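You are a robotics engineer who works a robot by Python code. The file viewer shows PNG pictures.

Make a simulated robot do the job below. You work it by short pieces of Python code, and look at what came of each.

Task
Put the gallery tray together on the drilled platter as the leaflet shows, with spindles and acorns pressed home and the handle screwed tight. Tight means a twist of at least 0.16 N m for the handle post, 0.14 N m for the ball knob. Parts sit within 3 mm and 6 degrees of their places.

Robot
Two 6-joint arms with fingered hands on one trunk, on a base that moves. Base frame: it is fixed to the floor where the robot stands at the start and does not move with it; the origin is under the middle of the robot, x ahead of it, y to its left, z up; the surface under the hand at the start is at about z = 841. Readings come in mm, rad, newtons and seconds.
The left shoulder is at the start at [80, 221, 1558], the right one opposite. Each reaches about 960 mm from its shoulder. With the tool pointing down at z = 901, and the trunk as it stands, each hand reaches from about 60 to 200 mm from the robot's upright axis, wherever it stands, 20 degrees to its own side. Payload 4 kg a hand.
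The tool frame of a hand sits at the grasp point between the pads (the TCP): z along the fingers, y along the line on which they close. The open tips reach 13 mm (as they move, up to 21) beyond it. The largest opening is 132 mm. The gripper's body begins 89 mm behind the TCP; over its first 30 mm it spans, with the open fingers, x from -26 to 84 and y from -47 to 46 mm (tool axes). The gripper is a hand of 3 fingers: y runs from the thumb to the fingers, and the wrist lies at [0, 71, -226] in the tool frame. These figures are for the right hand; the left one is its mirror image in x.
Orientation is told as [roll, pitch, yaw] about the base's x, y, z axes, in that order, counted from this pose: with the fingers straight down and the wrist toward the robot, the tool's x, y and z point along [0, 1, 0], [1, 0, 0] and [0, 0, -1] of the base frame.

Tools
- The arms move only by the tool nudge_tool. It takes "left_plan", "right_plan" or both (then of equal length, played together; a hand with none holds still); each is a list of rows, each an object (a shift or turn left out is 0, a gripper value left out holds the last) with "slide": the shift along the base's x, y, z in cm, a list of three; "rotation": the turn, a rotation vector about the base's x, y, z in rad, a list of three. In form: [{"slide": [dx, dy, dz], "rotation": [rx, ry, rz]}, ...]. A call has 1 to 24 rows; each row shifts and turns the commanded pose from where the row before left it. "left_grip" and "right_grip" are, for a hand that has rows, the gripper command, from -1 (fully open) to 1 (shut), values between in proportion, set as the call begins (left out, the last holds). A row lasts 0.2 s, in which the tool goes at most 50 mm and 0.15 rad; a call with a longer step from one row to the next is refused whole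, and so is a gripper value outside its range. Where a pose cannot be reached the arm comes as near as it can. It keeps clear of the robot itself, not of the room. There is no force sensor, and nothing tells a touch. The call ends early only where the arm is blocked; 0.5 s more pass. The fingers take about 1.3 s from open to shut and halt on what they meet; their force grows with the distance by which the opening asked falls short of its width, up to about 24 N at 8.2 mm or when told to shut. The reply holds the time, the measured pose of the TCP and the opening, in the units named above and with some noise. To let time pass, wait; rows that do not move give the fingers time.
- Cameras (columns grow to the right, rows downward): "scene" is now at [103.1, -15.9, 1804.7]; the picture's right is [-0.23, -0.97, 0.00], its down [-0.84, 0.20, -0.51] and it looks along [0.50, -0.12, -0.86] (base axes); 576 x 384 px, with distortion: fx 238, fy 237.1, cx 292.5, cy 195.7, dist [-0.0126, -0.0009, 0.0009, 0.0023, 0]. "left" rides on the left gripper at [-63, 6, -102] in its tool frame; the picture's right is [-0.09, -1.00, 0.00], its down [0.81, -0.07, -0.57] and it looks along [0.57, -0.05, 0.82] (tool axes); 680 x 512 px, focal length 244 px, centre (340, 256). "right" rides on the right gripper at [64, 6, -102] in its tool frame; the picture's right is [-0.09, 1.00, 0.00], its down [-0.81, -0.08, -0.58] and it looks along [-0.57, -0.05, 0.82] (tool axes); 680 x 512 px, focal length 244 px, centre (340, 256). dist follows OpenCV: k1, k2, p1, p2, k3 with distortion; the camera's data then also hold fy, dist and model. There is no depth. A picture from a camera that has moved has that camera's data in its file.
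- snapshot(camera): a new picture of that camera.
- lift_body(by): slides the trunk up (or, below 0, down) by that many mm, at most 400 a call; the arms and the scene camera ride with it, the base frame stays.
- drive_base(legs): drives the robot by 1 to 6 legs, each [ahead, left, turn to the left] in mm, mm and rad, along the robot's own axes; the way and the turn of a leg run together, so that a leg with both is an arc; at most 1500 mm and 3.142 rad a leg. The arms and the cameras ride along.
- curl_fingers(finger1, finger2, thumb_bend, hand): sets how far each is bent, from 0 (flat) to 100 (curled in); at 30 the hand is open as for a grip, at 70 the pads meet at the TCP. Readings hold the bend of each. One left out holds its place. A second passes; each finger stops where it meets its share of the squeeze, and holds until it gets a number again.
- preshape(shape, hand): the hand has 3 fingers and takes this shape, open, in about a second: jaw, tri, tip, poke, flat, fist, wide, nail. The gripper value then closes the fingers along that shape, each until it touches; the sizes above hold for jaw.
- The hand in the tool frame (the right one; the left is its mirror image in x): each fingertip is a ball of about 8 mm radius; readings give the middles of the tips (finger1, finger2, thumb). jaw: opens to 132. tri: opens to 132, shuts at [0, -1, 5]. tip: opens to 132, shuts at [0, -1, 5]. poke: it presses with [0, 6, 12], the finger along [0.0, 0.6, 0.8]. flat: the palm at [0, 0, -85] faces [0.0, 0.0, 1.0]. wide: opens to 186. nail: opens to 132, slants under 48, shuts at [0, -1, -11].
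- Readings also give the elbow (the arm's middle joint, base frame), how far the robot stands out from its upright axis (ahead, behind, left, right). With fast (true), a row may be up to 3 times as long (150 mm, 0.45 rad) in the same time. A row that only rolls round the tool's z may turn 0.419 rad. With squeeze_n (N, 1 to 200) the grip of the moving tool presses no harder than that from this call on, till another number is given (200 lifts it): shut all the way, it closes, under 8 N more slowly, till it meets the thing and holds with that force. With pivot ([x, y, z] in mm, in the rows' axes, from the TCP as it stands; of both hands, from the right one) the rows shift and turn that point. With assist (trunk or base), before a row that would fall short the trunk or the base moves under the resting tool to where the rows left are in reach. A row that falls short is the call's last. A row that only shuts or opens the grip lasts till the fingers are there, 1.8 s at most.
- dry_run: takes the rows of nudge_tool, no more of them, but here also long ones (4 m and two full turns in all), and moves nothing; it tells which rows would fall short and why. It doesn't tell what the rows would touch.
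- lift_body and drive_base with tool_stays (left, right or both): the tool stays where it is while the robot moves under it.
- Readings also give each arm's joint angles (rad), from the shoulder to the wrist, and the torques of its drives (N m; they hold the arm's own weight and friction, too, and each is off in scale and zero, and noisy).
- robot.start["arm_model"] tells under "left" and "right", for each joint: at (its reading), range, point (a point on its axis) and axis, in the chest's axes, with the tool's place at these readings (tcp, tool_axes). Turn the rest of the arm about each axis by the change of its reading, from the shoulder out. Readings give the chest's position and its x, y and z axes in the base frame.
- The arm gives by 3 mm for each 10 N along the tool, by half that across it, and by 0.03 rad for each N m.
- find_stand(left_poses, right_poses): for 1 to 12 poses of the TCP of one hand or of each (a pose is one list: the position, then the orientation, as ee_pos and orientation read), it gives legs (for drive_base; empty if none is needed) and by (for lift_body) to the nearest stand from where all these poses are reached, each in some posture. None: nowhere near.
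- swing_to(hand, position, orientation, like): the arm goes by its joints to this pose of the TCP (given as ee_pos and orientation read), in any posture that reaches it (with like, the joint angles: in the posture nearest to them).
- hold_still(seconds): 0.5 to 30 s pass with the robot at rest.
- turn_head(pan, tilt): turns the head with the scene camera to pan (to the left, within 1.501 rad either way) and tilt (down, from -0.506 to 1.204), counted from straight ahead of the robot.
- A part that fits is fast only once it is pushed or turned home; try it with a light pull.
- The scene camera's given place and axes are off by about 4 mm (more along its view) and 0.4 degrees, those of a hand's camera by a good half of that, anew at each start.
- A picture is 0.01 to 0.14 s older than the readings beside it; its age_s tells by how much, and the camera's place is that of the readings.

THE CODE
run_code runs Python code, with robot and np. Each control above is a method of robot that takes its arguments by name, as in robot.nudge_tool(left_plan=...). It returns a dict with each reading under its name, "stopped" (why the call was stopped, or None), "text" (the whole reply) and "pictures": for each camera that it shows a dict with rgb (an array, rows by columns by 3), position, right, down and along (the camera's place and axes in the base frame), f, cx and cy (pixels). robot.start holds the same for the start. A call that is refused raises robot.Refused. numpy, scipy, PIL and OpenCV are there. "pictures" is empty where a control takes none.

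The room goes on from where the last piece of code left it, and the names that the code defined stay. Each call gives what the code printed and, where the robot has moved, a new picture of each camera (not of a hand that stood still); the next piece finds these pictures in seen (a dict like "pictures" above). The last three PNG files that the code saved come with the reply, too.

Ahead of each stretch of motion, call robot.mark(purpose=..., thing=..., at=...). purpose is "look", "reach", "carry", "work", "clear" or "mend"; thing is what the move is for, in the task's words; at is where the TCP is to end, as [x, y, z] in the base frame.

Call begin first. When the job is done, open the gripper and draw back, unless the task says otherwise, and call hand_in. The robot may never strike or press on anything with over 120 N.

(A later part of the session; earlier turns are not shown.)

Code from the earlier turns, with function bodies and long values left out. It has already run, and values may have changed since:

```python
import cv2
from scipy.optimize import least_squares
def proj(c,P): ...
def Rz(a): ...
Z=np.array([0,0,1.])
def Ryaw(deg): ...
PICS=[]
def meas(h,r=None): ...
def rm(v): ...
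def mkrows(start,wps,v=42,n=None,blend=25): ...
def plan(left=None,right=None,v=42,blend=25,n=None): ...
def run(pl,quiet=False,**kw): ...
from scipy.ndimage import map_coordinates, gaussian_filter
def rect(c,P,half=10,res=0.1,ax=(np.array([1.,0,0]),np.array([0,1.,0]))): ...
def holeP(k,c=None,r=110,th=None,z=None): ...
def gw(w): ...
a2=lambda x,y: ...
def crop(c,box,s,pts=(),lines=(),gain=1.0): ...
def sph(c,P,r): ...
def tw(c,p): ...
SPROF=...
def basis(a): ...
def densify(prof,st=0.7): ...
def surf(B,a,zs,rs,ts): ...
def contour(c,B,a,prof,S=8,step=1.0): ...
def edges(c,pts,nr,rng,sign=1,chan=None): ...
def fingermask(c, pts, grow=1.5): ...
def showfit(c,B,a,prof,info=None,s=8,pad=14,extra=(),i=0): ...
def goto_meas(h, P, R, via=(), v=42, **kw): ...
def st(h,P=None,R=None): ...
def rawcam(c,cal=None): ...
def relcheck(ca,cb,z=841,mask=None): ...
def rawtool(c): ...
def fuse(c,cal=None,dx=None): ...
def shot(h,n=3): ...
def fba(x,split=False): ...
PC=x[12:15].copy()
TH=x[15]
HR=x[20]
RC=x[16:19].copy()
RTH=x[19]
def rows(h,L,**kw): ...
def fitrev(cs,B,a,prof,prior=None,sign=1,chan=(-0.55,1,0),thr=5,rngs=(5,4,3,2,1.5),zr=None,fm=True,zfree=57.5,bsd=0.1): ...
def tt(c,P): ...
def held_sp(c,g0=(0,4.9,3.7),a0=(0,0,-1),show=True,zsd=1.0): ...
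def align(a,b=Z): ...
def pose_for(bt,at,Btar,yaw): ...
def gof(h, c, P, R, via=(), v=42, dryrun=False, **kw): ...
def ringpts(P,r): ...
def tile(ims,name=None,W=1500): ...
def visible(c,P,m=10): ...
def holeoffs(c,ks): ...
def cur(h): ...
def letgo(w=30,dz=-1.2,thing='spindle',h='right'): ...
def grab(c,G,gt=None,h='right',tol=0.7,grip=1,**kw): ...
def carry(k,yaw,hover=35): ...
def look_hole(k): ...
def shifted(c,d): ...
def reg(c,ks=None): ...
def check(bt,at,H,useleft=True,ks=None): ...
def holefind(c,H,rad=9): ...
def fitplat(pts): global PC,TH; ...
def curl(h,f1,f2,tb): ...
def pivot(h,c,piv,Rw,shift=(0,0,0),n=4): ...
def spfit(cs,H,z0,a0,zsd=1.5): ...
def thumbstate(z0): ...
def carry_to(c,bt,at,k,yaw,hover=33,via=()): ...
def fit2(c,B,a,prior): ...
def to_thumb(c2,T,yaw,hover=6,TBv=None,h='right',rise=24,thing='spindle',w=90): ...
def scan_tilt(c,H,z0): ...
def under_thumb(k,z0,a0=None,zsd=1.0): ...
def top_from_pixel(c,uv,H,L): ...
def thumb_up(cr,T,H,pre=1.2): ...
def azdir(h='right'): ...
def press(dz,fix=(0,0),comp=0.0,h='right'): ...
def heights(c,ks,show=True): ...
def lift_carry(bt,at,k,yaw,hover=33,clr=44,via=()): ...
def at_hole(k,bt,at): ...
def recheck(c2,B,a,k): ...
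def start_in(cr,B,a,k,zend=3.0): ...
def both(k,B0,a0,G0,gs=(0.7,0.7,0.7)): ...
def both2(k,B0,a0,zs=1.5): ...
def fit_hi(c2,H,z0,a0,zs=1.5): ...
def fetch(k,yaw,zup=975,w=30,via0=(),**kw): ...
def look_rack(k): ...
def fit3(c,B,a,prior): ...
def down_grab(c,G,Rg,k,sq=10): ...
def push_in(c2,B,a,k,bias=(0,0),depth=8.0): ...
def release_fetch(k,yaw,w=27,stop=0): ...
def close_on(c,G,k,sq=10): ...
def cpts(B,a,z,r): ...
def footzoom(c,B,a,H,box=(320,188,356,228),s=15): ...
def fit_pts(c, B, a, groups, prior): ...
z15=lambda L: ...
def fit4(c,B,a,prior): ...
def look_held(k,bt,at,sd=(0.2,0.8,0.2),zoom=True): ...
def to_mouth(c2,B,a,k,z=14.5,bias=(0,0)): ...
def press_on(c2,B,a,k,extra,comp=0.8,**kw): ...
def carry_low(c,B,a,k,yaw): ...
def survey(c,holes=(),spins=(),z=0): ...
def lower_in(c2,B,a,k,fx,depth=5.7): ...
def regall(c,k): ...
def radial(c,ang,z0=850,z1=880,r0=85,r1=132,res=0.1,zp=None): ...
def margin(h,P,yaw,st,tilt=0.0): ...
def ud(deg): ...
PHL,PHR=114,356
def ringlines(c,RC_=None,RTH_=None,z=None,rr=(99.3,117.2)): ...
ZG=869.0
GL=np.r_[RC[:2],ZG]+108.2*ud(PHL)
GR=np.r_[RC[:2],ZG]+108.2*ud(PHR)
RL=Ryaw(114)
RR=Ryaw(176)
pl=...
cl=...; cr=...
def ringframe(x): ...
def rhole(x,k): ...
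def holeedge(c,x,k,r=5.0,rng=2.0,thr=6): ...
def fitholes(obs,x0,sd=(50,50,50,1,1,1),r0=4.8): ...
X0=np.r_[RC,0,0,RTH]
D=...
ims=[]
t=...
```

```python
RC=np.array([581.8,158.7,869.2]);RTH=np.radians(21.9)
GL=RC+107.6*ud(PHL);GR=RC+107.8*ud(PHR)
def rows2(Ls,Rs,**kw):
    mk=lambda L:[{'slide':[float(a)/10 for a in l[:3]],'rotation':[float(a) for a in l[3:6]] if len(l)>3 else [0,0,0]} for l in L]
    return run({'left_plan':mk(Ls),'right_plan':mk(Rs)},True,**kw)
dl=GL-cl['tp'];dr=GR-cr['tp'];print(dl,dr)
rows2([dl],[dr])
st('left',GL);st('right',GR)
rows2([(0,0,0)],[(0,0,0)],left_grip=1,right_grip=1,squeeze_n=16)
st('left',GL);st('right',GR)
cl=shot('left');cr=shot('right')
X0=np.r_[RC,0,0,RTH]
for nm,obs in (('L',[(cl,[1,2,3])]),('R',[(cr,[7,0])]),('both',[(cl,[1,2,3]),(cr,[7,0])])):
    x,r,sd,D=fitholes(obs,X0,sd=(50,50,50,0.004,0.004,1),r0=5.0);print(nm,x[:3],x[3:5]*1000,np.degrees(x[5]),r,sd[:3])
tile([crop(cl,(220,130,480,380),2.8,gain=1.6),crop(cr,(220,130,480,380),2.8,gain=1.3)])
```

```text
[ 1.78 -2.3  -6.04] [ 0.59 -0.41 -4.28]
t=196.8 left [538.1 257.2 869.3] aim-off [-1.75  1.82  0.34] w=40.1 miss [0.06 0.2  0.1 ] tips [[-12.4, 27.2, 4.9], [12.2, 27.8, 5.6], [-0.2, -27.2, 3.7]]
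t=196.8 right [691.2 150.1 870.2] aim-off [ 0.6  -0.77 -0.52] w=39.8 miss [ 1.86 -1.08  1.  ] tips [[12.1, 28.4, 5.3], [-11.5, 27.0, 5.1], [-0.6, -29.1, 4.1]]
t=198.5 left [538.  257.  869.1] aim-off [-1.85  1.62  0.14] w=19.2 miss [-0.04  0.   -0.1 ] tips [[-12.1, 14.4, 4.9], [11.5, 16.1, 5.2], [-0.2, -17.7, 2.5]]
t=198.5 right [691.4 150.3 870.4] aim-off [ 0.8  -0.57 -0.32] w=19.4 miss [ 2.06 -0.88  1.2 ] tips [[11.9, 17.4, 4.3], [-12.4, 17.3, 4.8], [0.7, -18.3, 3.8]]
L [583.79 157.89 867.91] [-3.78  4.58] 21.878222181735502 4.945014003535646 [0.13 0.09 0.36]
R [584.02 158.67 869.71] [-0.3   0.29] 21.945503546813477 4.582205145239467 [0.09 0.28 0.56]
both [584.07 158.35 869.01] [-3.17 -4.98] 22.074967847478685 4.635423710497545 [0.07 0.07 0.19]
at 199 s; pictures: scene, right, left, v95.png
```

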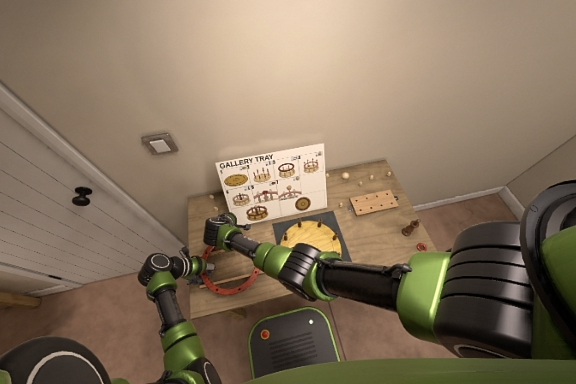

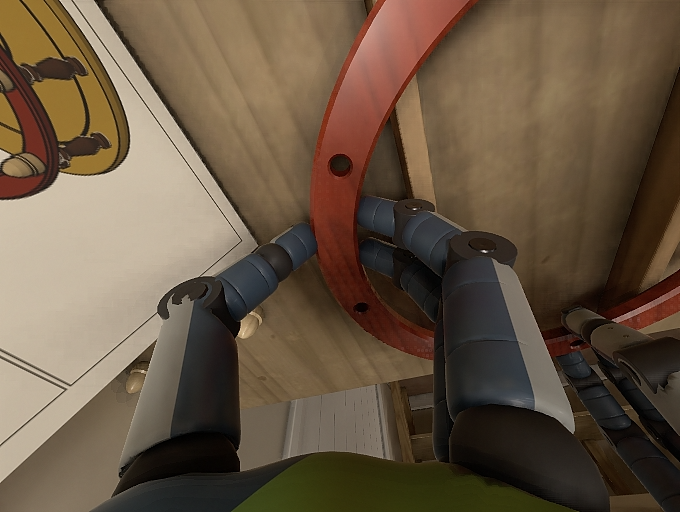

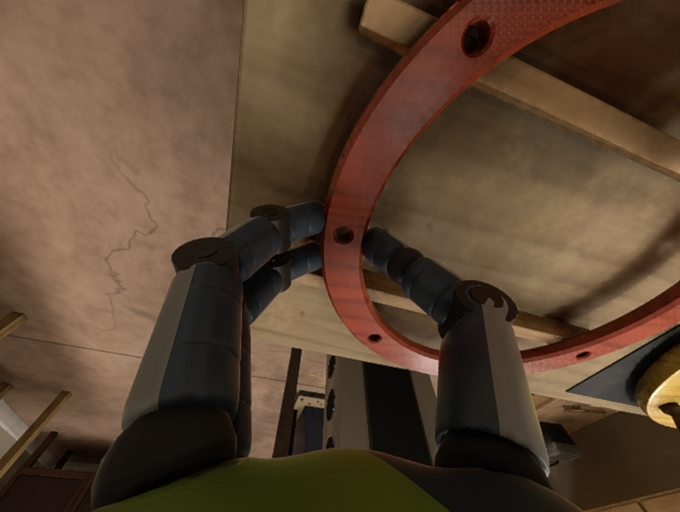

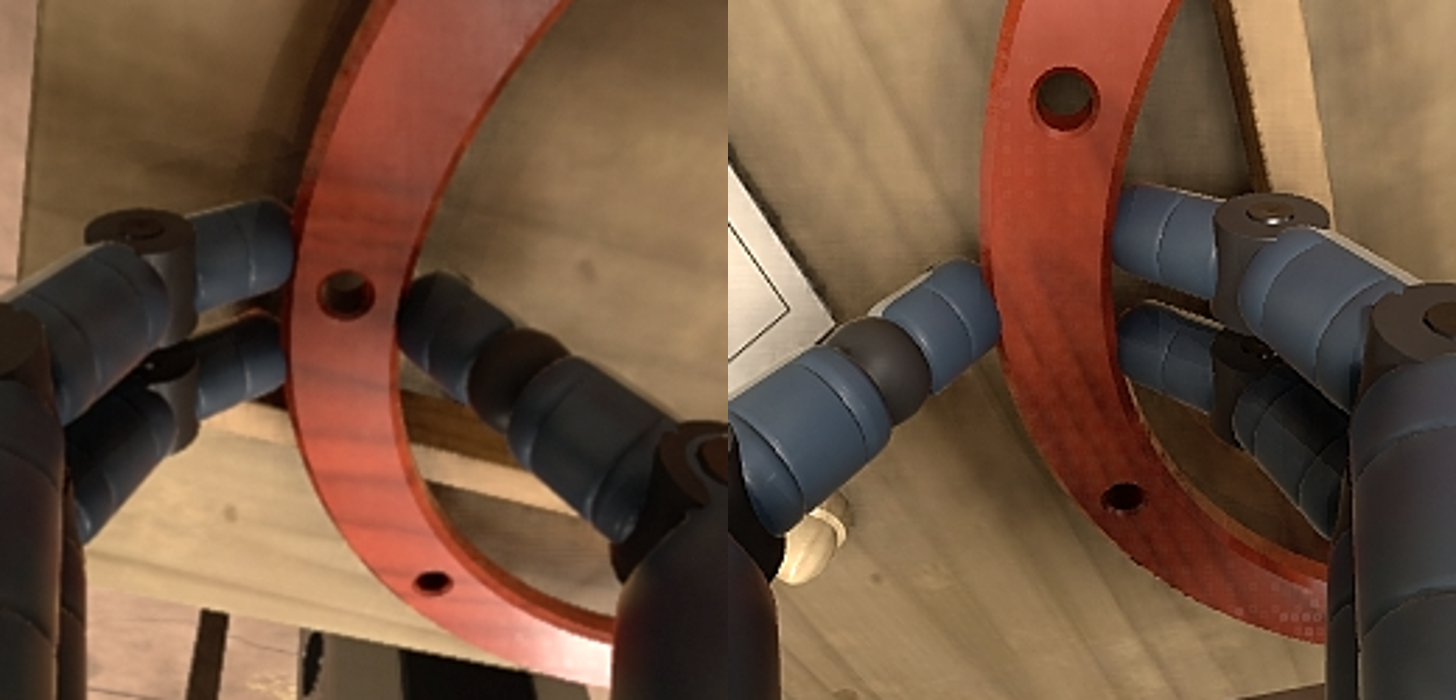

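```python
XR=np.r_[584.0,158.3,869.1,0,0,np.radians(21.95)]   # ring pose (top-face centre)
def ringmove(wps,v=40,blend=25,dryrun=True,n=None,**kw):
    # wps: list of (shift of the ring centre, rotation vector), counted from now; both hands move rigidly with it
    global XR
    C0=XR[:3].copy();rr=mkrows([C0,np.eye(3)],[(C0+np.array(d,float),rm(np.array(w,float))) for d,w in wps],v,n,blend)
    pl={}
    for h in ('left','right'):
        p=meas(h)[0].copy();c=C0.copy();L=[]
        for row in rr:
            w=np.array(row['rotation']);d=10*np.array(row['slide']);p1=c+d+rm(w)@(p-c);c=c+d
            L.append({'slide':[float(a) for a in (p1-p)/10],'rotation':[float(a) for a in w]});p=p1
        pl[h+'_plan']=L
    if dryrun:
        t=robot.dry_run(**pl)['text']
        if 'every row' not in t: raise RuntimeError(t)
    r=run(pl,True,**kw);d,w=wps[-1];XR=XR+np.r_[d,w];st('left');st('right');return r
robot.mark(purpose='carry',thing='ring',at=[float(x) for x in meas('right')[0]+np.r_[PC[:2]-XR[:2],917.7+9-869.1]])
ringmove([((0,0,40),(0,0,0))],v=22)
cl=shot('left');cr=shot('right')
for nm,obs in (('L',[(cl,[1,2,3,5])]),('R',[(cr,[7,0])]),('both',[(cl,[1,2,3,5]),(cr,[7,0])])):
    x,r,sd,D=fitholes(obs,XR,sd=(50,50,50,0.03,0.03,1),r0=5.0);print(nm,x[:3],x[3:5]*1000,np.degrees(x[5]),r,sd[:3])
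tile([crop(cl,(0,0,680,512),1.1,lines=ringlines(cl,XR[:3],XR[5]),gain=1.3),crop(cr,(0,0,680,512),1.1,lines=ringlines(cr,XR[:3],XR[5]))])
```

```text
t=199.7 left [539.3 256.  909.4] aim-off [-0.55  0.62  0.44] w=19.2 tips [[-12.1, 14.4, 4.9], [11.5, 16.1, 5.2], [-0.2, -17.7, 2.5]]
t=199.7 right [691.8 150.8 912.5] aim-off [ 1.2  -0.07  1.78] w=19.4 tips [[11.9, 17.4, 4.3], [-12.4, 17.3, 4.8], [0.2, -17.5, 3.1]]
L [585.1  157.02 910.98] [-17.53 -40.01] 22.64563724551011 4.734077901121259 [0.12 0.09 0.19]
R [584.18 156.54 910.56] [ 16.46 -12.85] 22.424770228779973 4.596285331888865 [0.11 0.52 3.1 ]
both [584.2  156.49 910.37] [-17.2  -33.15] 22.15837383802303 4.687841050294805 [0.07 0.09 0.11]
at 200 s; pictures: scene, right, left, v96.png
```

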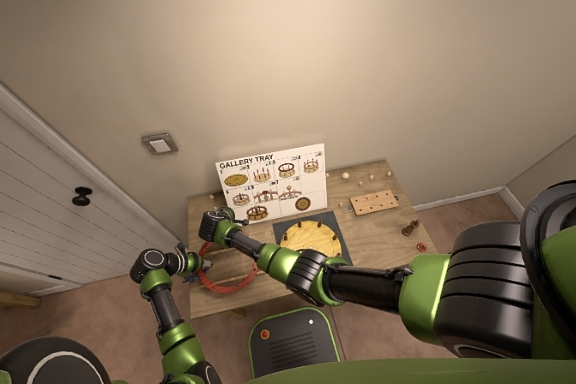

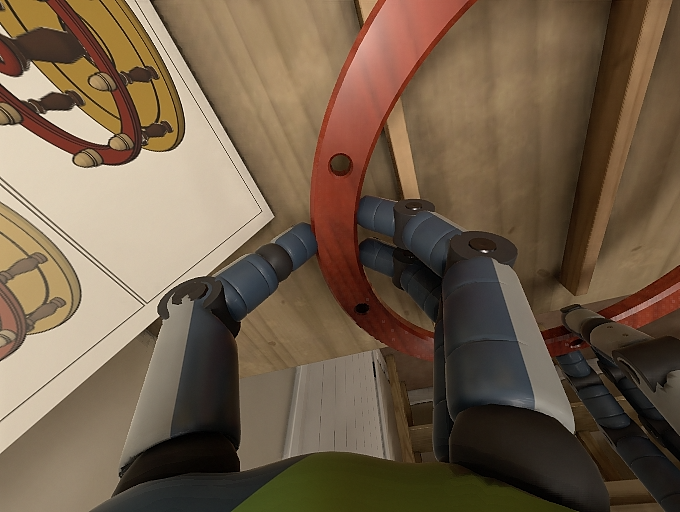

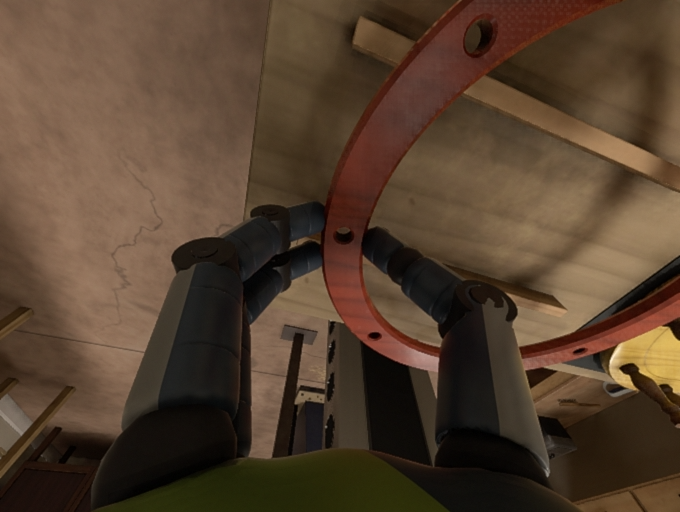

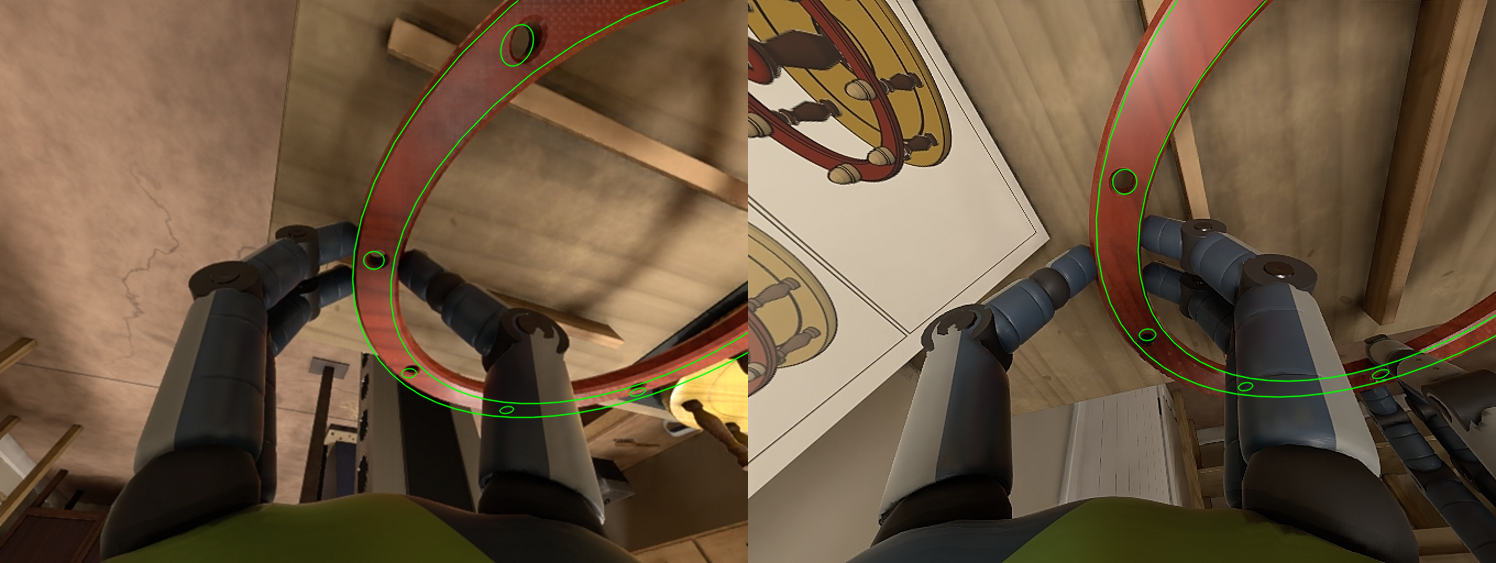

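```python
RP=dict(ri=97.3,ro=119.2,T=9.0,ch=1.6)
def rprof(rp):
    ri,ro,T,ch=rp['ri'],rp['ro'],rp['T'],rp['ch']
    return np.array([(ri+ch,0),(ro-ch,0),(ro,-ch),(ro,-T+ch),(ro-ch,-T),(ri+ch,-T),(ri,-T+ch),(ri,-ch)])
def rloc(pr,j,t): return np.c_[pr[j,0]*np.cos(t),pr[j,0]*np.sin(t),pr[j,1]]
def ringedges(c,x,rp,rng,thr=8):
    C0,R0=ringframe(x);t=np.radians(np.arange(0,360,1.0));pr=rprof(rp)
    W=np.array([C0+rloc(pr,np.full(len(t),j),t)@R0.T for j in range(8)])
    dep=((W-c['position'])@c['along']).min(0);good=dep>25
    uv=np.array([proj(c,w) for w in W]);m=uv.mean(0);tg=np.roll(m,-1,0)-np.roll(m,1,0);nr=np.c_[tg[:,1],-tg[:,0]];nr/=np.linalg.norm(nr,axis=1)[:,None]
    out=[];img=c['rgb'].astype(float)
    for sg in (1,-1):
        n=nr*sg;j=(uv*n).sum(2).argmax(0);pts=uv[j,np.arange(len(t))]
        ok=good&(pts[:,0]>6)&(pts[:,0]<673)&(pts[:,1]>6)&(pts[:,1]<505)
        if not ok.any(): continue
        s,g=edges(c,pts[ok],n[ok],rng,-1,(1,-1.4,0));E=pts[ok]+s[:,None]*n[ok]
        smp=lambda P:np.array([map_coordinates(img[...,i],[P[:,1],P[:,0]],order=1,mode='nearest') for i in range(3)]).T
        ci=smp(E-2.0*n[ok]);co=smp(E+2.5*n[ok])
        k=(g>thr)&(ci[:,0]>1.7*ci[:,1])&(co[:,0]<1.6*co[:,1])&(co[:,2]<0.93*co[:,1])&(co[:,1]>25)
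        out.append((j[ok][k],t[ok][k],E[k],n[ok][k]))
    return [np.concatenate(a) for a in zip(*out)]
def fitring(obs,x0,sd=(50,50,50,1,1,1),rp=None,free=False,rngs=(6,4,2.5,1.5),r0=5.0,camsd=0.0):
    rp=dict(RP if rp is None else rp);x=np.array(x0,float);r=r0;keys=list(rp);nC=len(obs);dc=np.zeros((nC,3))
    for rng in rngs:
        cs_=[shifted(c,d) for (c,ks),d in zip(obs,dc)]
        DE=[ringedges(c,x,rp,rng) for c in cs_]
        DH=[[(k,)+holeedge(c,x,k,r,min(rng,2.5)) for k in ks] for c,(c_,ks) in zip(cs_,obs)]
        def f(y):
            C0,R0=ringframe(y[:6]);e=[];q=dict(zip(keys,y[8:12]));pr=rprof(q)
            for i,(c,ks) in enumerate(obs):
                d=y[12+3*i:15+3*i];j,t,E,n=DE[i]
                e.append(0.6*(((proj(c,C0-d+rloc(pr,j,t)@R0.T)-E)*n).sum(1)+y[7]))
                for k,loc,E,nr,t in DH[i]:
                    if len(E): e.append(((proj(c,C0-d+(HR*ud(45*k)+y[6]*np.c_[np.cos(t),np.sin(t),0*t])@R0.T)-E)*nr).sum(1))
            e=np.concatenate(e)/(0.5 if rng<3 else 1.5);e=np.sign(e)*np.sqrt(np.log1p(2*e*e)/2)
            return np.r_[e,(y[:6]-x0)/np.array(sd),(y[6]-r0)/0.05,y[7]/0.05,(y[8:12]-[RP[k] for k in keys])/(1 if free else 1e-3),y[12:]/(camsd+1e-3)]
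        so=least_squares(f,np.r_[x,r,0,[rp[k] for k in keys],dc.ravel()],x_scale='jac');x=so.x[:6];r=so.x[6];rp=dict(zip(keys,so.x[8:12]));dc=so.x[12:].reshape(-1,3)
    return x,dict(r=r,rp=rp,dc=dc,bias=so.x[7],sd=np.sqrt(np.diag(np.linalg.pinv(so.jac.T@so.jac)))[:6],E=[np.vstack([d[2]]+[h[2] for h in H]) for d,H in zip(DE,DH)])
def prx(nm,x,i=None): print(nm,x[:3].round(2),'tilt',(x[3:5]*1000).round(1),'turn',round(np.degrees(x[5]),2),*([] if i is None else ['dc',i['dc'].round(2).tolist(),{k:round(v,2) for k,v in i['rp'].items()},round(i['bias'],2)]))
a_l,a_r,b_l,b_r,c_l,c_r=PICS[-6:]
z_l=PICS[-8]
X0=np.r_[RC,0,0,RTH]
x,i=fitring([(z_l,[0,1,2,3,4,5,6,7]),(a_l,[1,2,3,5]),(a_r,[7])],X0,free=True,camsd=0.3);prx('flat',x,i)
RP=i['rp']
x,i=fitring([(a_l,[1,2,3,5])],X0);prx('flat L',x,i)
x,i=fitring([(a_r,[7])],X0);prx('flat R',x,i)
x,i=fitring([(b_l,[1,2,3,5]),(b_r,[7])],X0,camsd=0.3);prx('gripped',x,i)
x,i=fitring([(c_l,[1,2,3,5])],XR);prx('up L',x,i)
x,i=fitring([(c_r,[7])],XR);prx('up R',x,i)
x,i=fitring([(c_l,[1,2,3,5]),(c_r,[7])],XR,camsd=0.3);prx('up',x,i)
tile([crop(c_l,(280,0,680,400),1.85,pts=i['E'][0],gain=1.3),crop(c_r,(280,0,680,400),1.85,pts=i['E'][1])])
```

```text
flat [581.86 158.86 869.33] tilt [0.8 1.6] turn 21.86 dc [[-0.73, 0.05, 0.5], [-0.06, 0.16, 0.19], [0.78, -0.21, -0.69]] {'ri': np.float64(97.18), 'ro': np.float64(119.01), 'T': np.float64(9.89), 'ch': np.float64(2.02)} -0.01
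flat L [581.91 158.7  869.12] tilt [0.4 1.3] turn 21.87 dc [[0.0, 0.0, 0.0]] {'ri': np.float64(97.18), 'ro': np.float64(119.01), 'T': np.float64(9.89), 'ch': np.float64(2.02)} -0.0
flat R [581.07 159.04 870.27] tilt [-1.5  1.4] turn 21.85 dc [[0.0, -0.0, -0.0]] {'ri': np.float64(97.18), 'ro': np.float64(119.01), 'T': np.float64(9.89), 'ch': np.float64(2.02)} 0.01
gripped [584.71 158.82 869.73] tilt [ 2.5 -4.7] turn 21.94 dc [[-0.22, 0.16, 0.16], [0.22, -0.16, -0.16]] {'ri': np.float64(97.18), 'ro': np.float64(119.01), 'T': np.float64(9.89), 'ch': np.float64(2.02)} 0.02
up L [585.55 157.12 908.26] tilt [ 16.2 -17.1] turn 22.27 dc [[0.0, 0.0, 0.0]] {'ri': np.float64(97.18), 'ro': np.float64(119.01), 'T': np.float64(9.89), 'ch': np.float64(2.02)} 0.02
up R [584.84 157.89 911.05] tilt [ 15.3 -19.8] turn 21.83 dc [[0.0, 0.0, -0.0]] {'ri': np.float64(97.18), 'ro': np.float64(119.01), 'T': np.float64(9.89), 'ch': np.float64(2.02)} 0.01
up [585.27 157.53 909.86] tilt [ 19.7 -21.1] turn 22.0 dc [[-0.51, 0.24, 0.89], [0.51, -0.24, -0.89]] {'ri': np.float64(97.18), 'ro': np.float64(119.01), 'T': np.float64(9.89), 'ch': np.float64(2.02)} 0.01
at 200 s; pictures: v97.png
```

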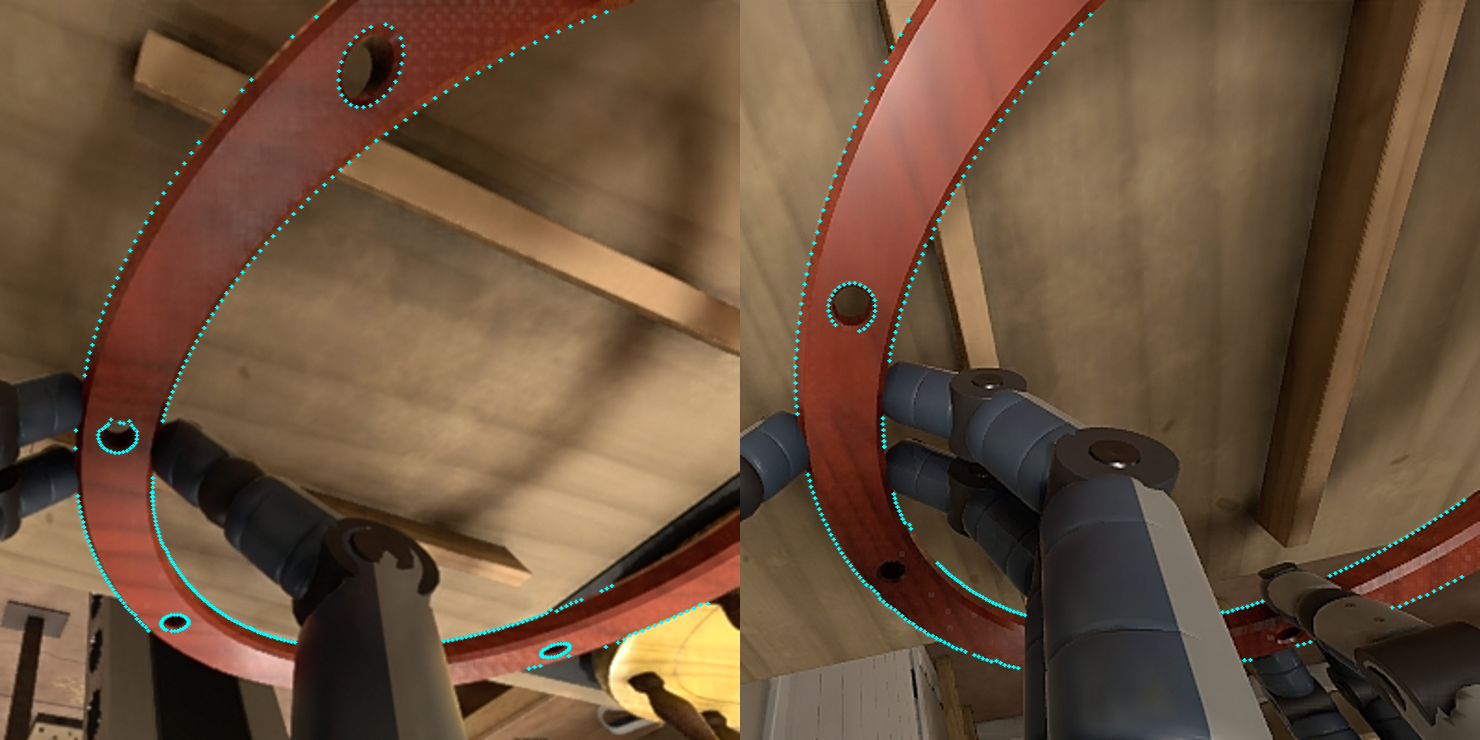

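```python
XR=np.r_[585.2,157.5,909.7,0.016,-0.018,np.radians(22.0)]
T_=np.r_[PC[:2]-XR[:2],951-XR[2]];w=np.r_[-XR[3:5],TH-XR[5]]
ringmove([(np.r_[0.12*T_[:2],52],w*0.4),(np.r_[0.9*T_[:2],52],w),(T_,w)],v=30,blend=30)
cl=shot('left');cr=shot('right')
x,i=fitring([(cl,[1,2,3,5])],XR);prx('L',x);xl=x
x,i=fitring([(cr,[7])],XR);prx('R',x);xr=x
def spl(c,ks=range(8)):
    return [proj(c,ringpts(holeP(k,PC,HR,TH)+[0,0,z],r)) for k in ks for z,r in ((0,7),(56.5,7.5),(73.7,3.45)) if visible(c,holeP(k,PC,HR,TH)+[0,0,z])]
tile([crop(cl,(0,0,680,512),2,lines=spl(cl),gain=1.3)]);tile([crop(cr,(0,0,680,512),2,lines=spl(cr))])
```

```text
t=203.2 left [584.4 -57.7 949.2] aim-off [-0.71 -0.29 -0.27] w=19.3 tips [[-12.1, 14.4, 4.9], [11.5, 16.1, 5.2], [-0.2, -17.7, 2.5]]
t=203.2 right [ 732.2 -168.4  950.5] aim-off [-0.24 -1.66  0.26] w=19.7 tips [[11.9, 17.4, 4.3], [-12.4, 17.3, 4.8], [0.2, -17.5, 3.1]]
L [ 626.13 -157.32  949.29] tilt [-1.6 -9.3] turn 19.47
R [ 625.83 -156.64  950.29] tilt [  3.2 -12.8] turn 19.89
at 203 s; pictures: scene, right, left, v98.png, v99.png
```

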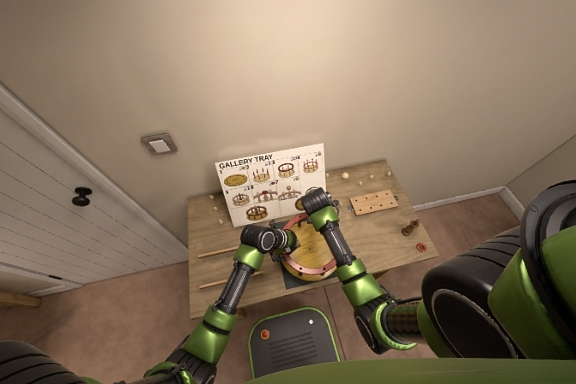

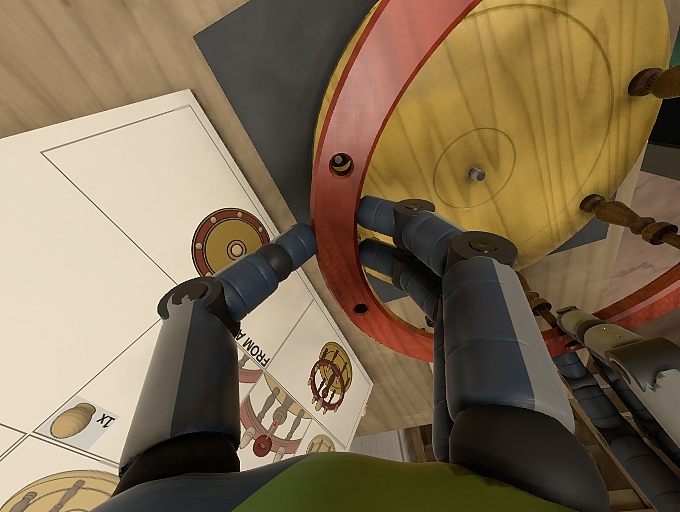

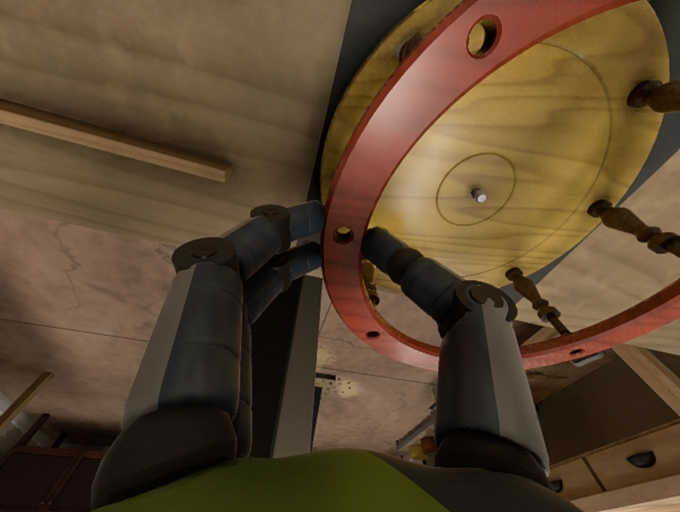

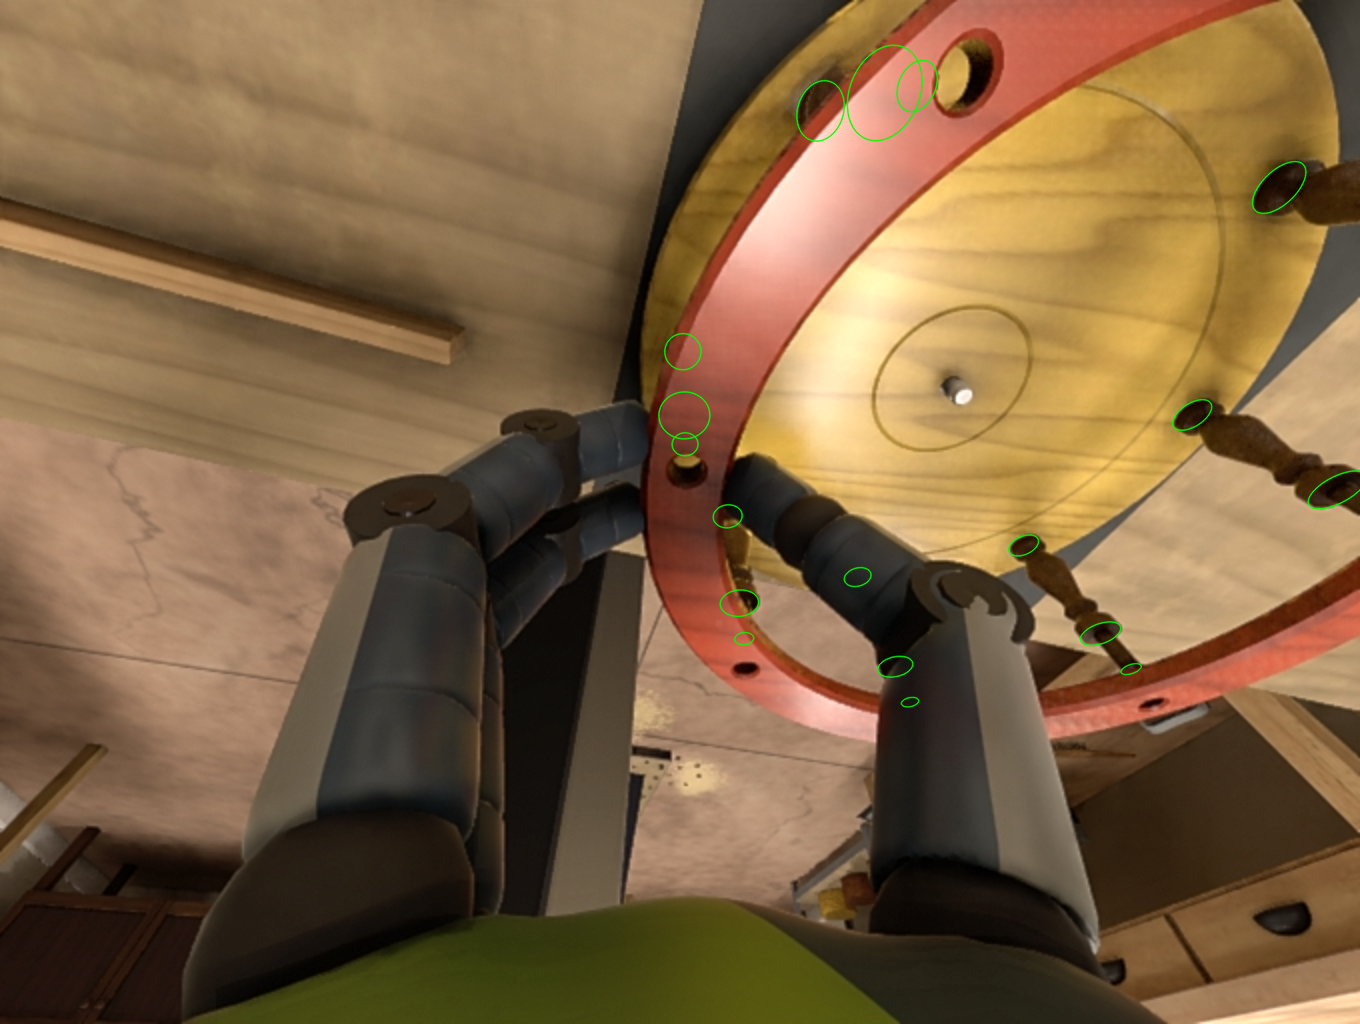

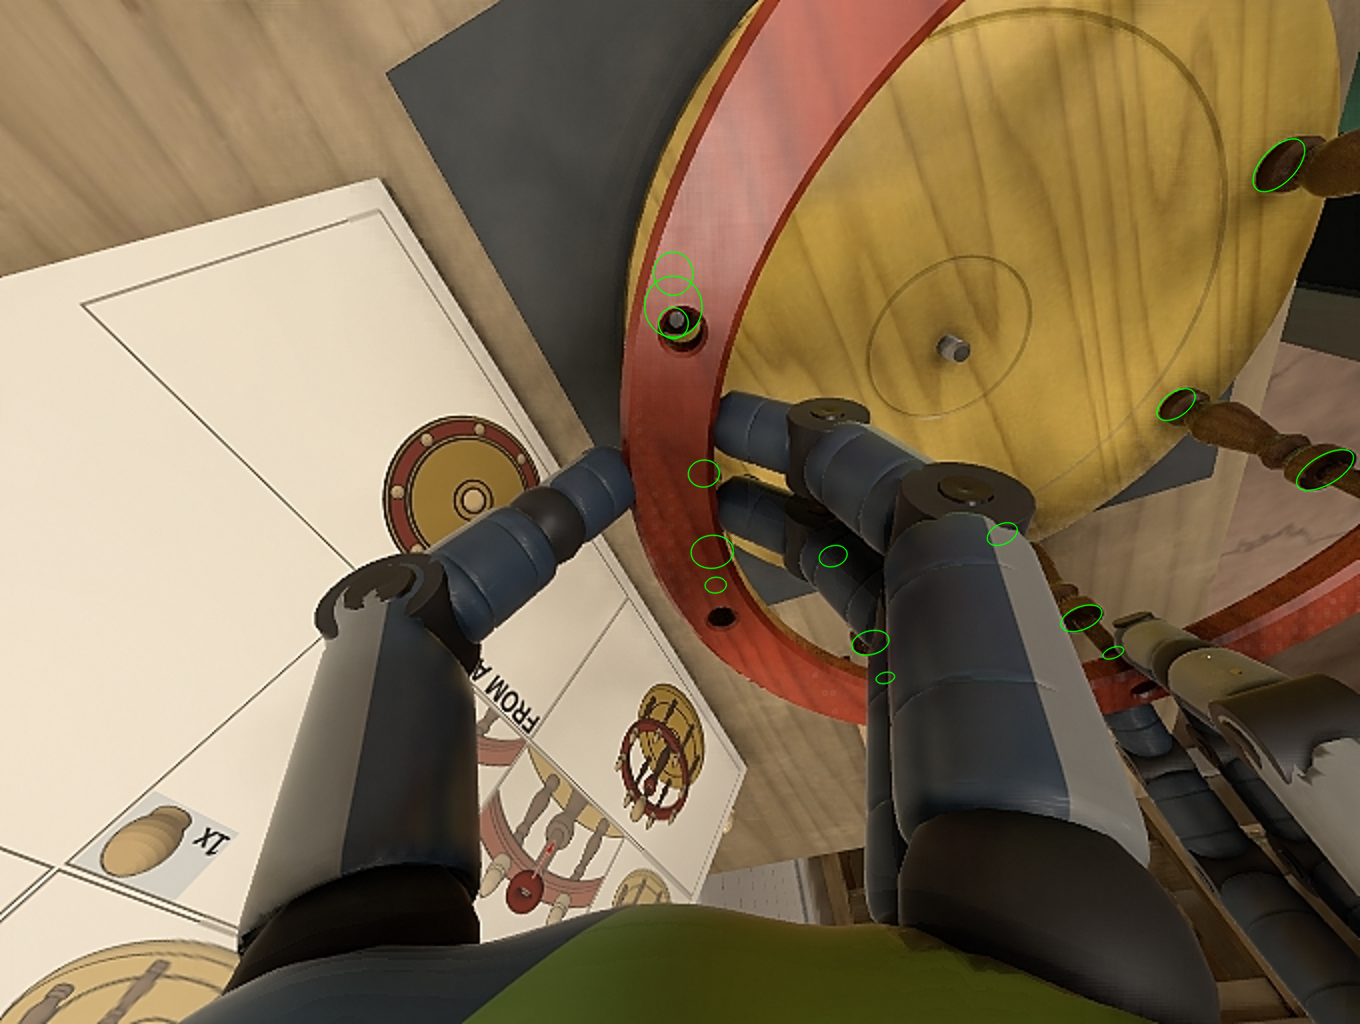

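```python
def lineridge(c,pts,nr,rng):
    g=c['rgb'].astype(float)@[0.5,0.5,0];s=np.arange(-rng-2.5,rng+2.51,0.125);tg=np.c_[-nr[:,1],nr[:,0]];v=0
    for a in (-1,0,1):
        P=(pts+a*tg)[:,None]+s[None,:,None]*nr[:,None];v=v+map_coordinates(g,[P[...,1],P[...,0]],order=3,mode='nearest')/3
    d=np.minimum(v[:,:-40],v[:,40:])-(v[:,16:-24]+v[:,20:-20]+v[:,24:-16])/3;s2=s[20:-20];j=d.argmax(1);ok=(j>0)&(j<len(s2)-1)
    return s2[j],d[np.arange(len(j)),j]*ok
def yellow(c,P):
    im=c['rgb'].astype(float);q=np.array([map_coordinates(im[...,i],[P[:,1],P[:,0]],order=1,mode='nearest') for i in range(3)]).T
    return (q[:,1]>0.66*q[:,0])&(q[:,2]<0.6*q[:,0])&(q[:,0]>70)
def inpic(p,m=6): return (p[:,0]>m)&(p[:,0]<679-m)&(p[:,1]>m)&(p[:,1]<511-m)
GRV=[27.5,87.5]
def fitplatter(c,x0=None,sd=(5,5,1.0,0.003,0.003,0.05),ks=range(8),free=False,zmax=99,rngs=(5,3,2,1.5),mask=None):
    x0=np.r_[PC,0,0,TH] if x0 is None else np.array(x0);x=x0.copy();g=np.array(GRV,float)
    for rng in rngs:
        C0,R0=ringframe(x);D=[]
        for gi in range(2):
            t=np.linspace(0,2*np.pi,(60,160)[gi],endpoint=False);u=np.c_[np.cos(t),np.sin(t),0*t];W=C0+g[gi]*u@R0.T;pts=proj(c,W)
            tg=np.roll(pts,-1,0)-np.roll(pts,1,0);nr=np.c_[tg[:,1],-tg[:,0]];nr/=np.linalg.norm(nr,axis=1)[:,None]
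            s,st_=lineridge(c,pts,nr,rng);E=pts+s[:,None]*nr;ok=(st_>7)&inpic(pts)&yellow(c,E+3*nr)&yellow(c,E-3*nr)&((W-c['position'])@c['along']>20)
            D.append((gi,u[ok],E[ok],nr[ok]))
        for k in ks:
            B=C0+R0@(HR*ud(45*k))
            if not visible(c,B,-5) or (B+75*Z-c['position'])@c['along']<25: continue
            pts,nr,zs,rs,ts=contour(c,B,R0[:,2],SPROF);s,st_=edges(c,pts,nr,min(rng,3),1,(-0.3,1,0));E=pts+s[:,None]*nr
            im=c['rgb'].astype(float);smp=lambda P:np.array([map_coordinates(im[...,i],[P[:,1],P[:,0]],order=1,mode='nearest') for i in range(3)]).T
            qi=smp(E-2*nr);qo=smp(E+2*nr)
            ok=(st_>5)&inpic(pts)&(zs<zmax)&(qi[:,0]>1.25*qi[:,1])&(qi[:,0]<2.4*qi[:,1])&(qi[:,2]<0.8*qi[:,1])&(qo[:,1]>qi[:,1]+15)&(qo[:,0]<1.6*qo[:,1])&(qi[:,0]<150)
            if ok.sum()>15: D.append((-1,(surf(B,R0[:,2],zs,rs,ts)[ok]-C0)@R0,E[ok],nr[ok]))
        def f(y):
            C0,R0=ringframe(y[:6]);e=[]
            for gi,u,E,nr in D:
                if len(E): e.append(((proj(c,C0+(u*y[6+gi] if gi>=0 else u)@R0.T)-E)*nr).sum(1)+(y[8] if gi<0 else 0))
            e=np.concatenate(e)/(0.6 if rng<3 else 1.5);e=np.sign(e)*np.sqrt(np.log1p(2*e*e)/2)
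            return np.r_[0.5*e,(y[:6]-x0)/np.array(sd),(y[6:8]-GRV)/(3 if free else 1e-3),y[8]/0.1]
        so=least_squares(f,np.r_[x,g,0],x_scale='jac');x=so.x[:6];g=so.x[6:8]
    return x,dict(g=g,E=np.vstack([d[2] for d in D]),sd=np.sqrt(np.diag(np.linalg.pinv(so.jac.T@so.jac)))[:6],n=[len(d[2]) for d in D])
c0=PICS[-9]
for c in (c0,):
    x,i=fitplatter(c,free=True,rngs=(8,5,3,2,1.5));prx('cal',x);print(i['g'],i['n'],i['sd'])
GRV=list(i['g'])
pl_,il=fitplatter(cl);prx('plat L',pl_);print(il['n'],il['sd'])
pr_,ir=fitplatter(cr);prx('plat R',pr_);print(ir['n'],ir['sd'])
print('L rel',(xl-pl_)[:3],(xl-pl_)[3:5]*1000,np.degrees(xl-pl_)[5]);print('R rel',(xr-pr_)[:3],(xr-pr_)[3:5]*1000,np.degrees(xr-pr_)[5])
tile([crop(c0,(80,0,520,300),1.7,pts=i['E']),crop(cr,(315,140,365,190),10),crop(cl,(280,0,680,400),1.85,pts=il['E'],gain=1.3),crop(cr,(280,0,680,400),1.85,pts=ir['E'])])
```

```text
cal [ 626.17 -155.93  860.98] tilt [0.1 0.1] turn 20.13
[29.97 91.84] [32, 109, 95, 79, 48, 101, 84] [0.08 0.08 0.2  0.   0.   0.  ]
plat L [ 627.67 -157.05  861.51] tilt [-0.6 -0.5] turn 20.11
[53, 67, 69, 39, 155, 180, 83] [0.08 0.12 0.2  0.   0.   0.  ]
plat R [ 626.57 -157.05  861.66] tilt [0.6 1.1] turn 19.99
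[58, 59, 22, 79, 196, 88] [0.16 0.13 0.24 0.   0.   0.  ]
L rel [-1.54 -0.27 87.79] [-1.06 -8.82] -0.6413753158634549
R rel [-0.74  0.41 88.64] [  2.61 -13.88] -0.1010926698157755
at 203 s; pictures: v100.png
```

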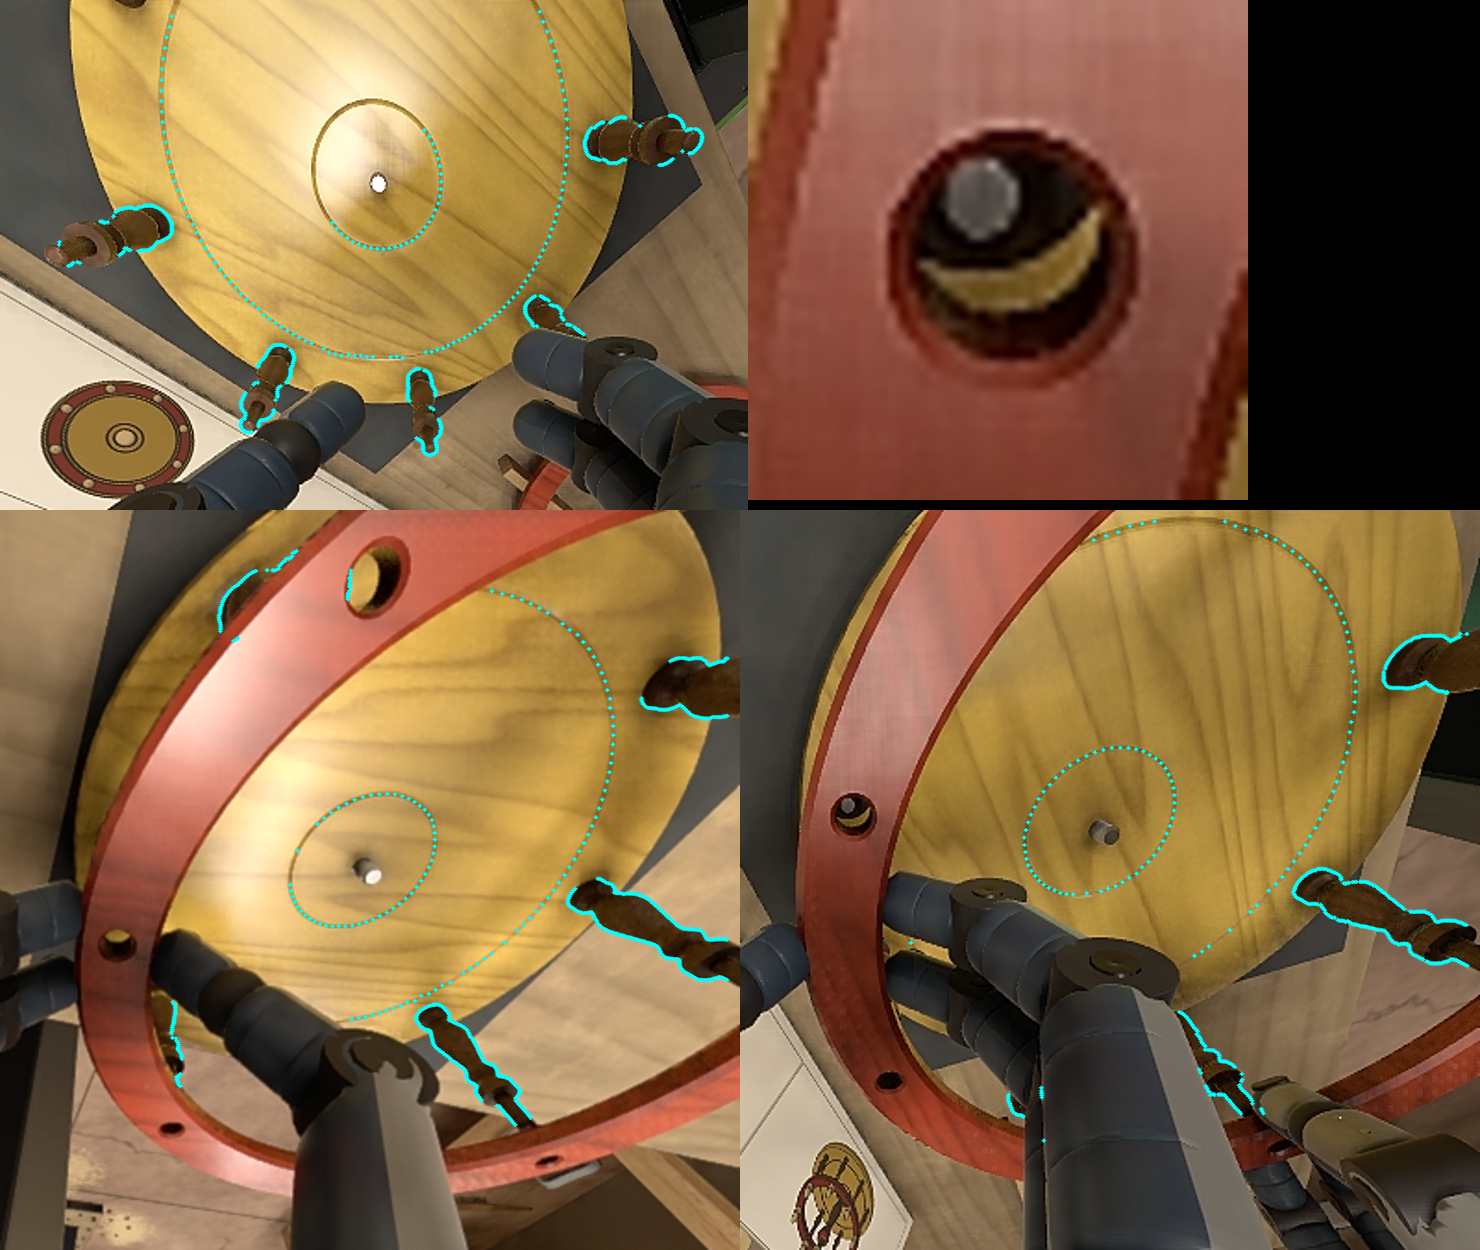

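```python
XR=(xl+xr)/2
w=np.array([-0.001,0.011,np.radians(0.37)])
ringmove([((1.1,-0.1,-2),w),((1.1,-0.1,-10),w)],n=4,blend=1,dryrun=False)
def relring():
    global cl,cr,xl,xr
    cl=shot('left');cr=shot('right')
    xl,i=fitring([(cl,[1,2,3,5])],XR);xr,i=fitring([(cr,[7])],XR)
    pl_,il=fitplatter(cl,zmax=58);pr_,ir=fitplatter(cr,zmax=58);prx('plat L',pl_);prx('plat R',pr_)
    prx('L rel',xl-pl_);prx('R rel',xr-pr_)
    tile([crop(cl,(280,0,680,400),1.85,gain=1.3),crop(cr,(280,0,680,400),1.85)])
relring()
```

```text
t=205.2 left [584.2 -56.4 938.8] aim-off [-1.37  1.39 -1.03] w=19.0 tips [[-12.1, 14.4, 4.9], [12.3, 14.9, 5.7], [-0.2, -17.7, 2.5]]
t=205.2 right [ 734.  -167.7  939.1] aim-off [ 0.38 -1.54  0.02] w=19.7 tips [[11.9, 17.4, 4.3], [-12.4, 17.3, 4.8], [0.2, -17.5, 3.1]]
plat L [ 627.72 -156.6   860.79] tilt [-1.4 -1.3] turn 20.31
plat R [ 627.06 -156.75  861.35] tilt [0.9 0.6] turn 19.92
L rel [ 0.53  0.22 78.06] tilt [8.5 2.7] turn -0.15
R rel [ 0.58  0.67 78.37] tilt [ 3.1 -0.9] turn 0.08
at 205 s; pictures: scene, right, left, v101.png
```

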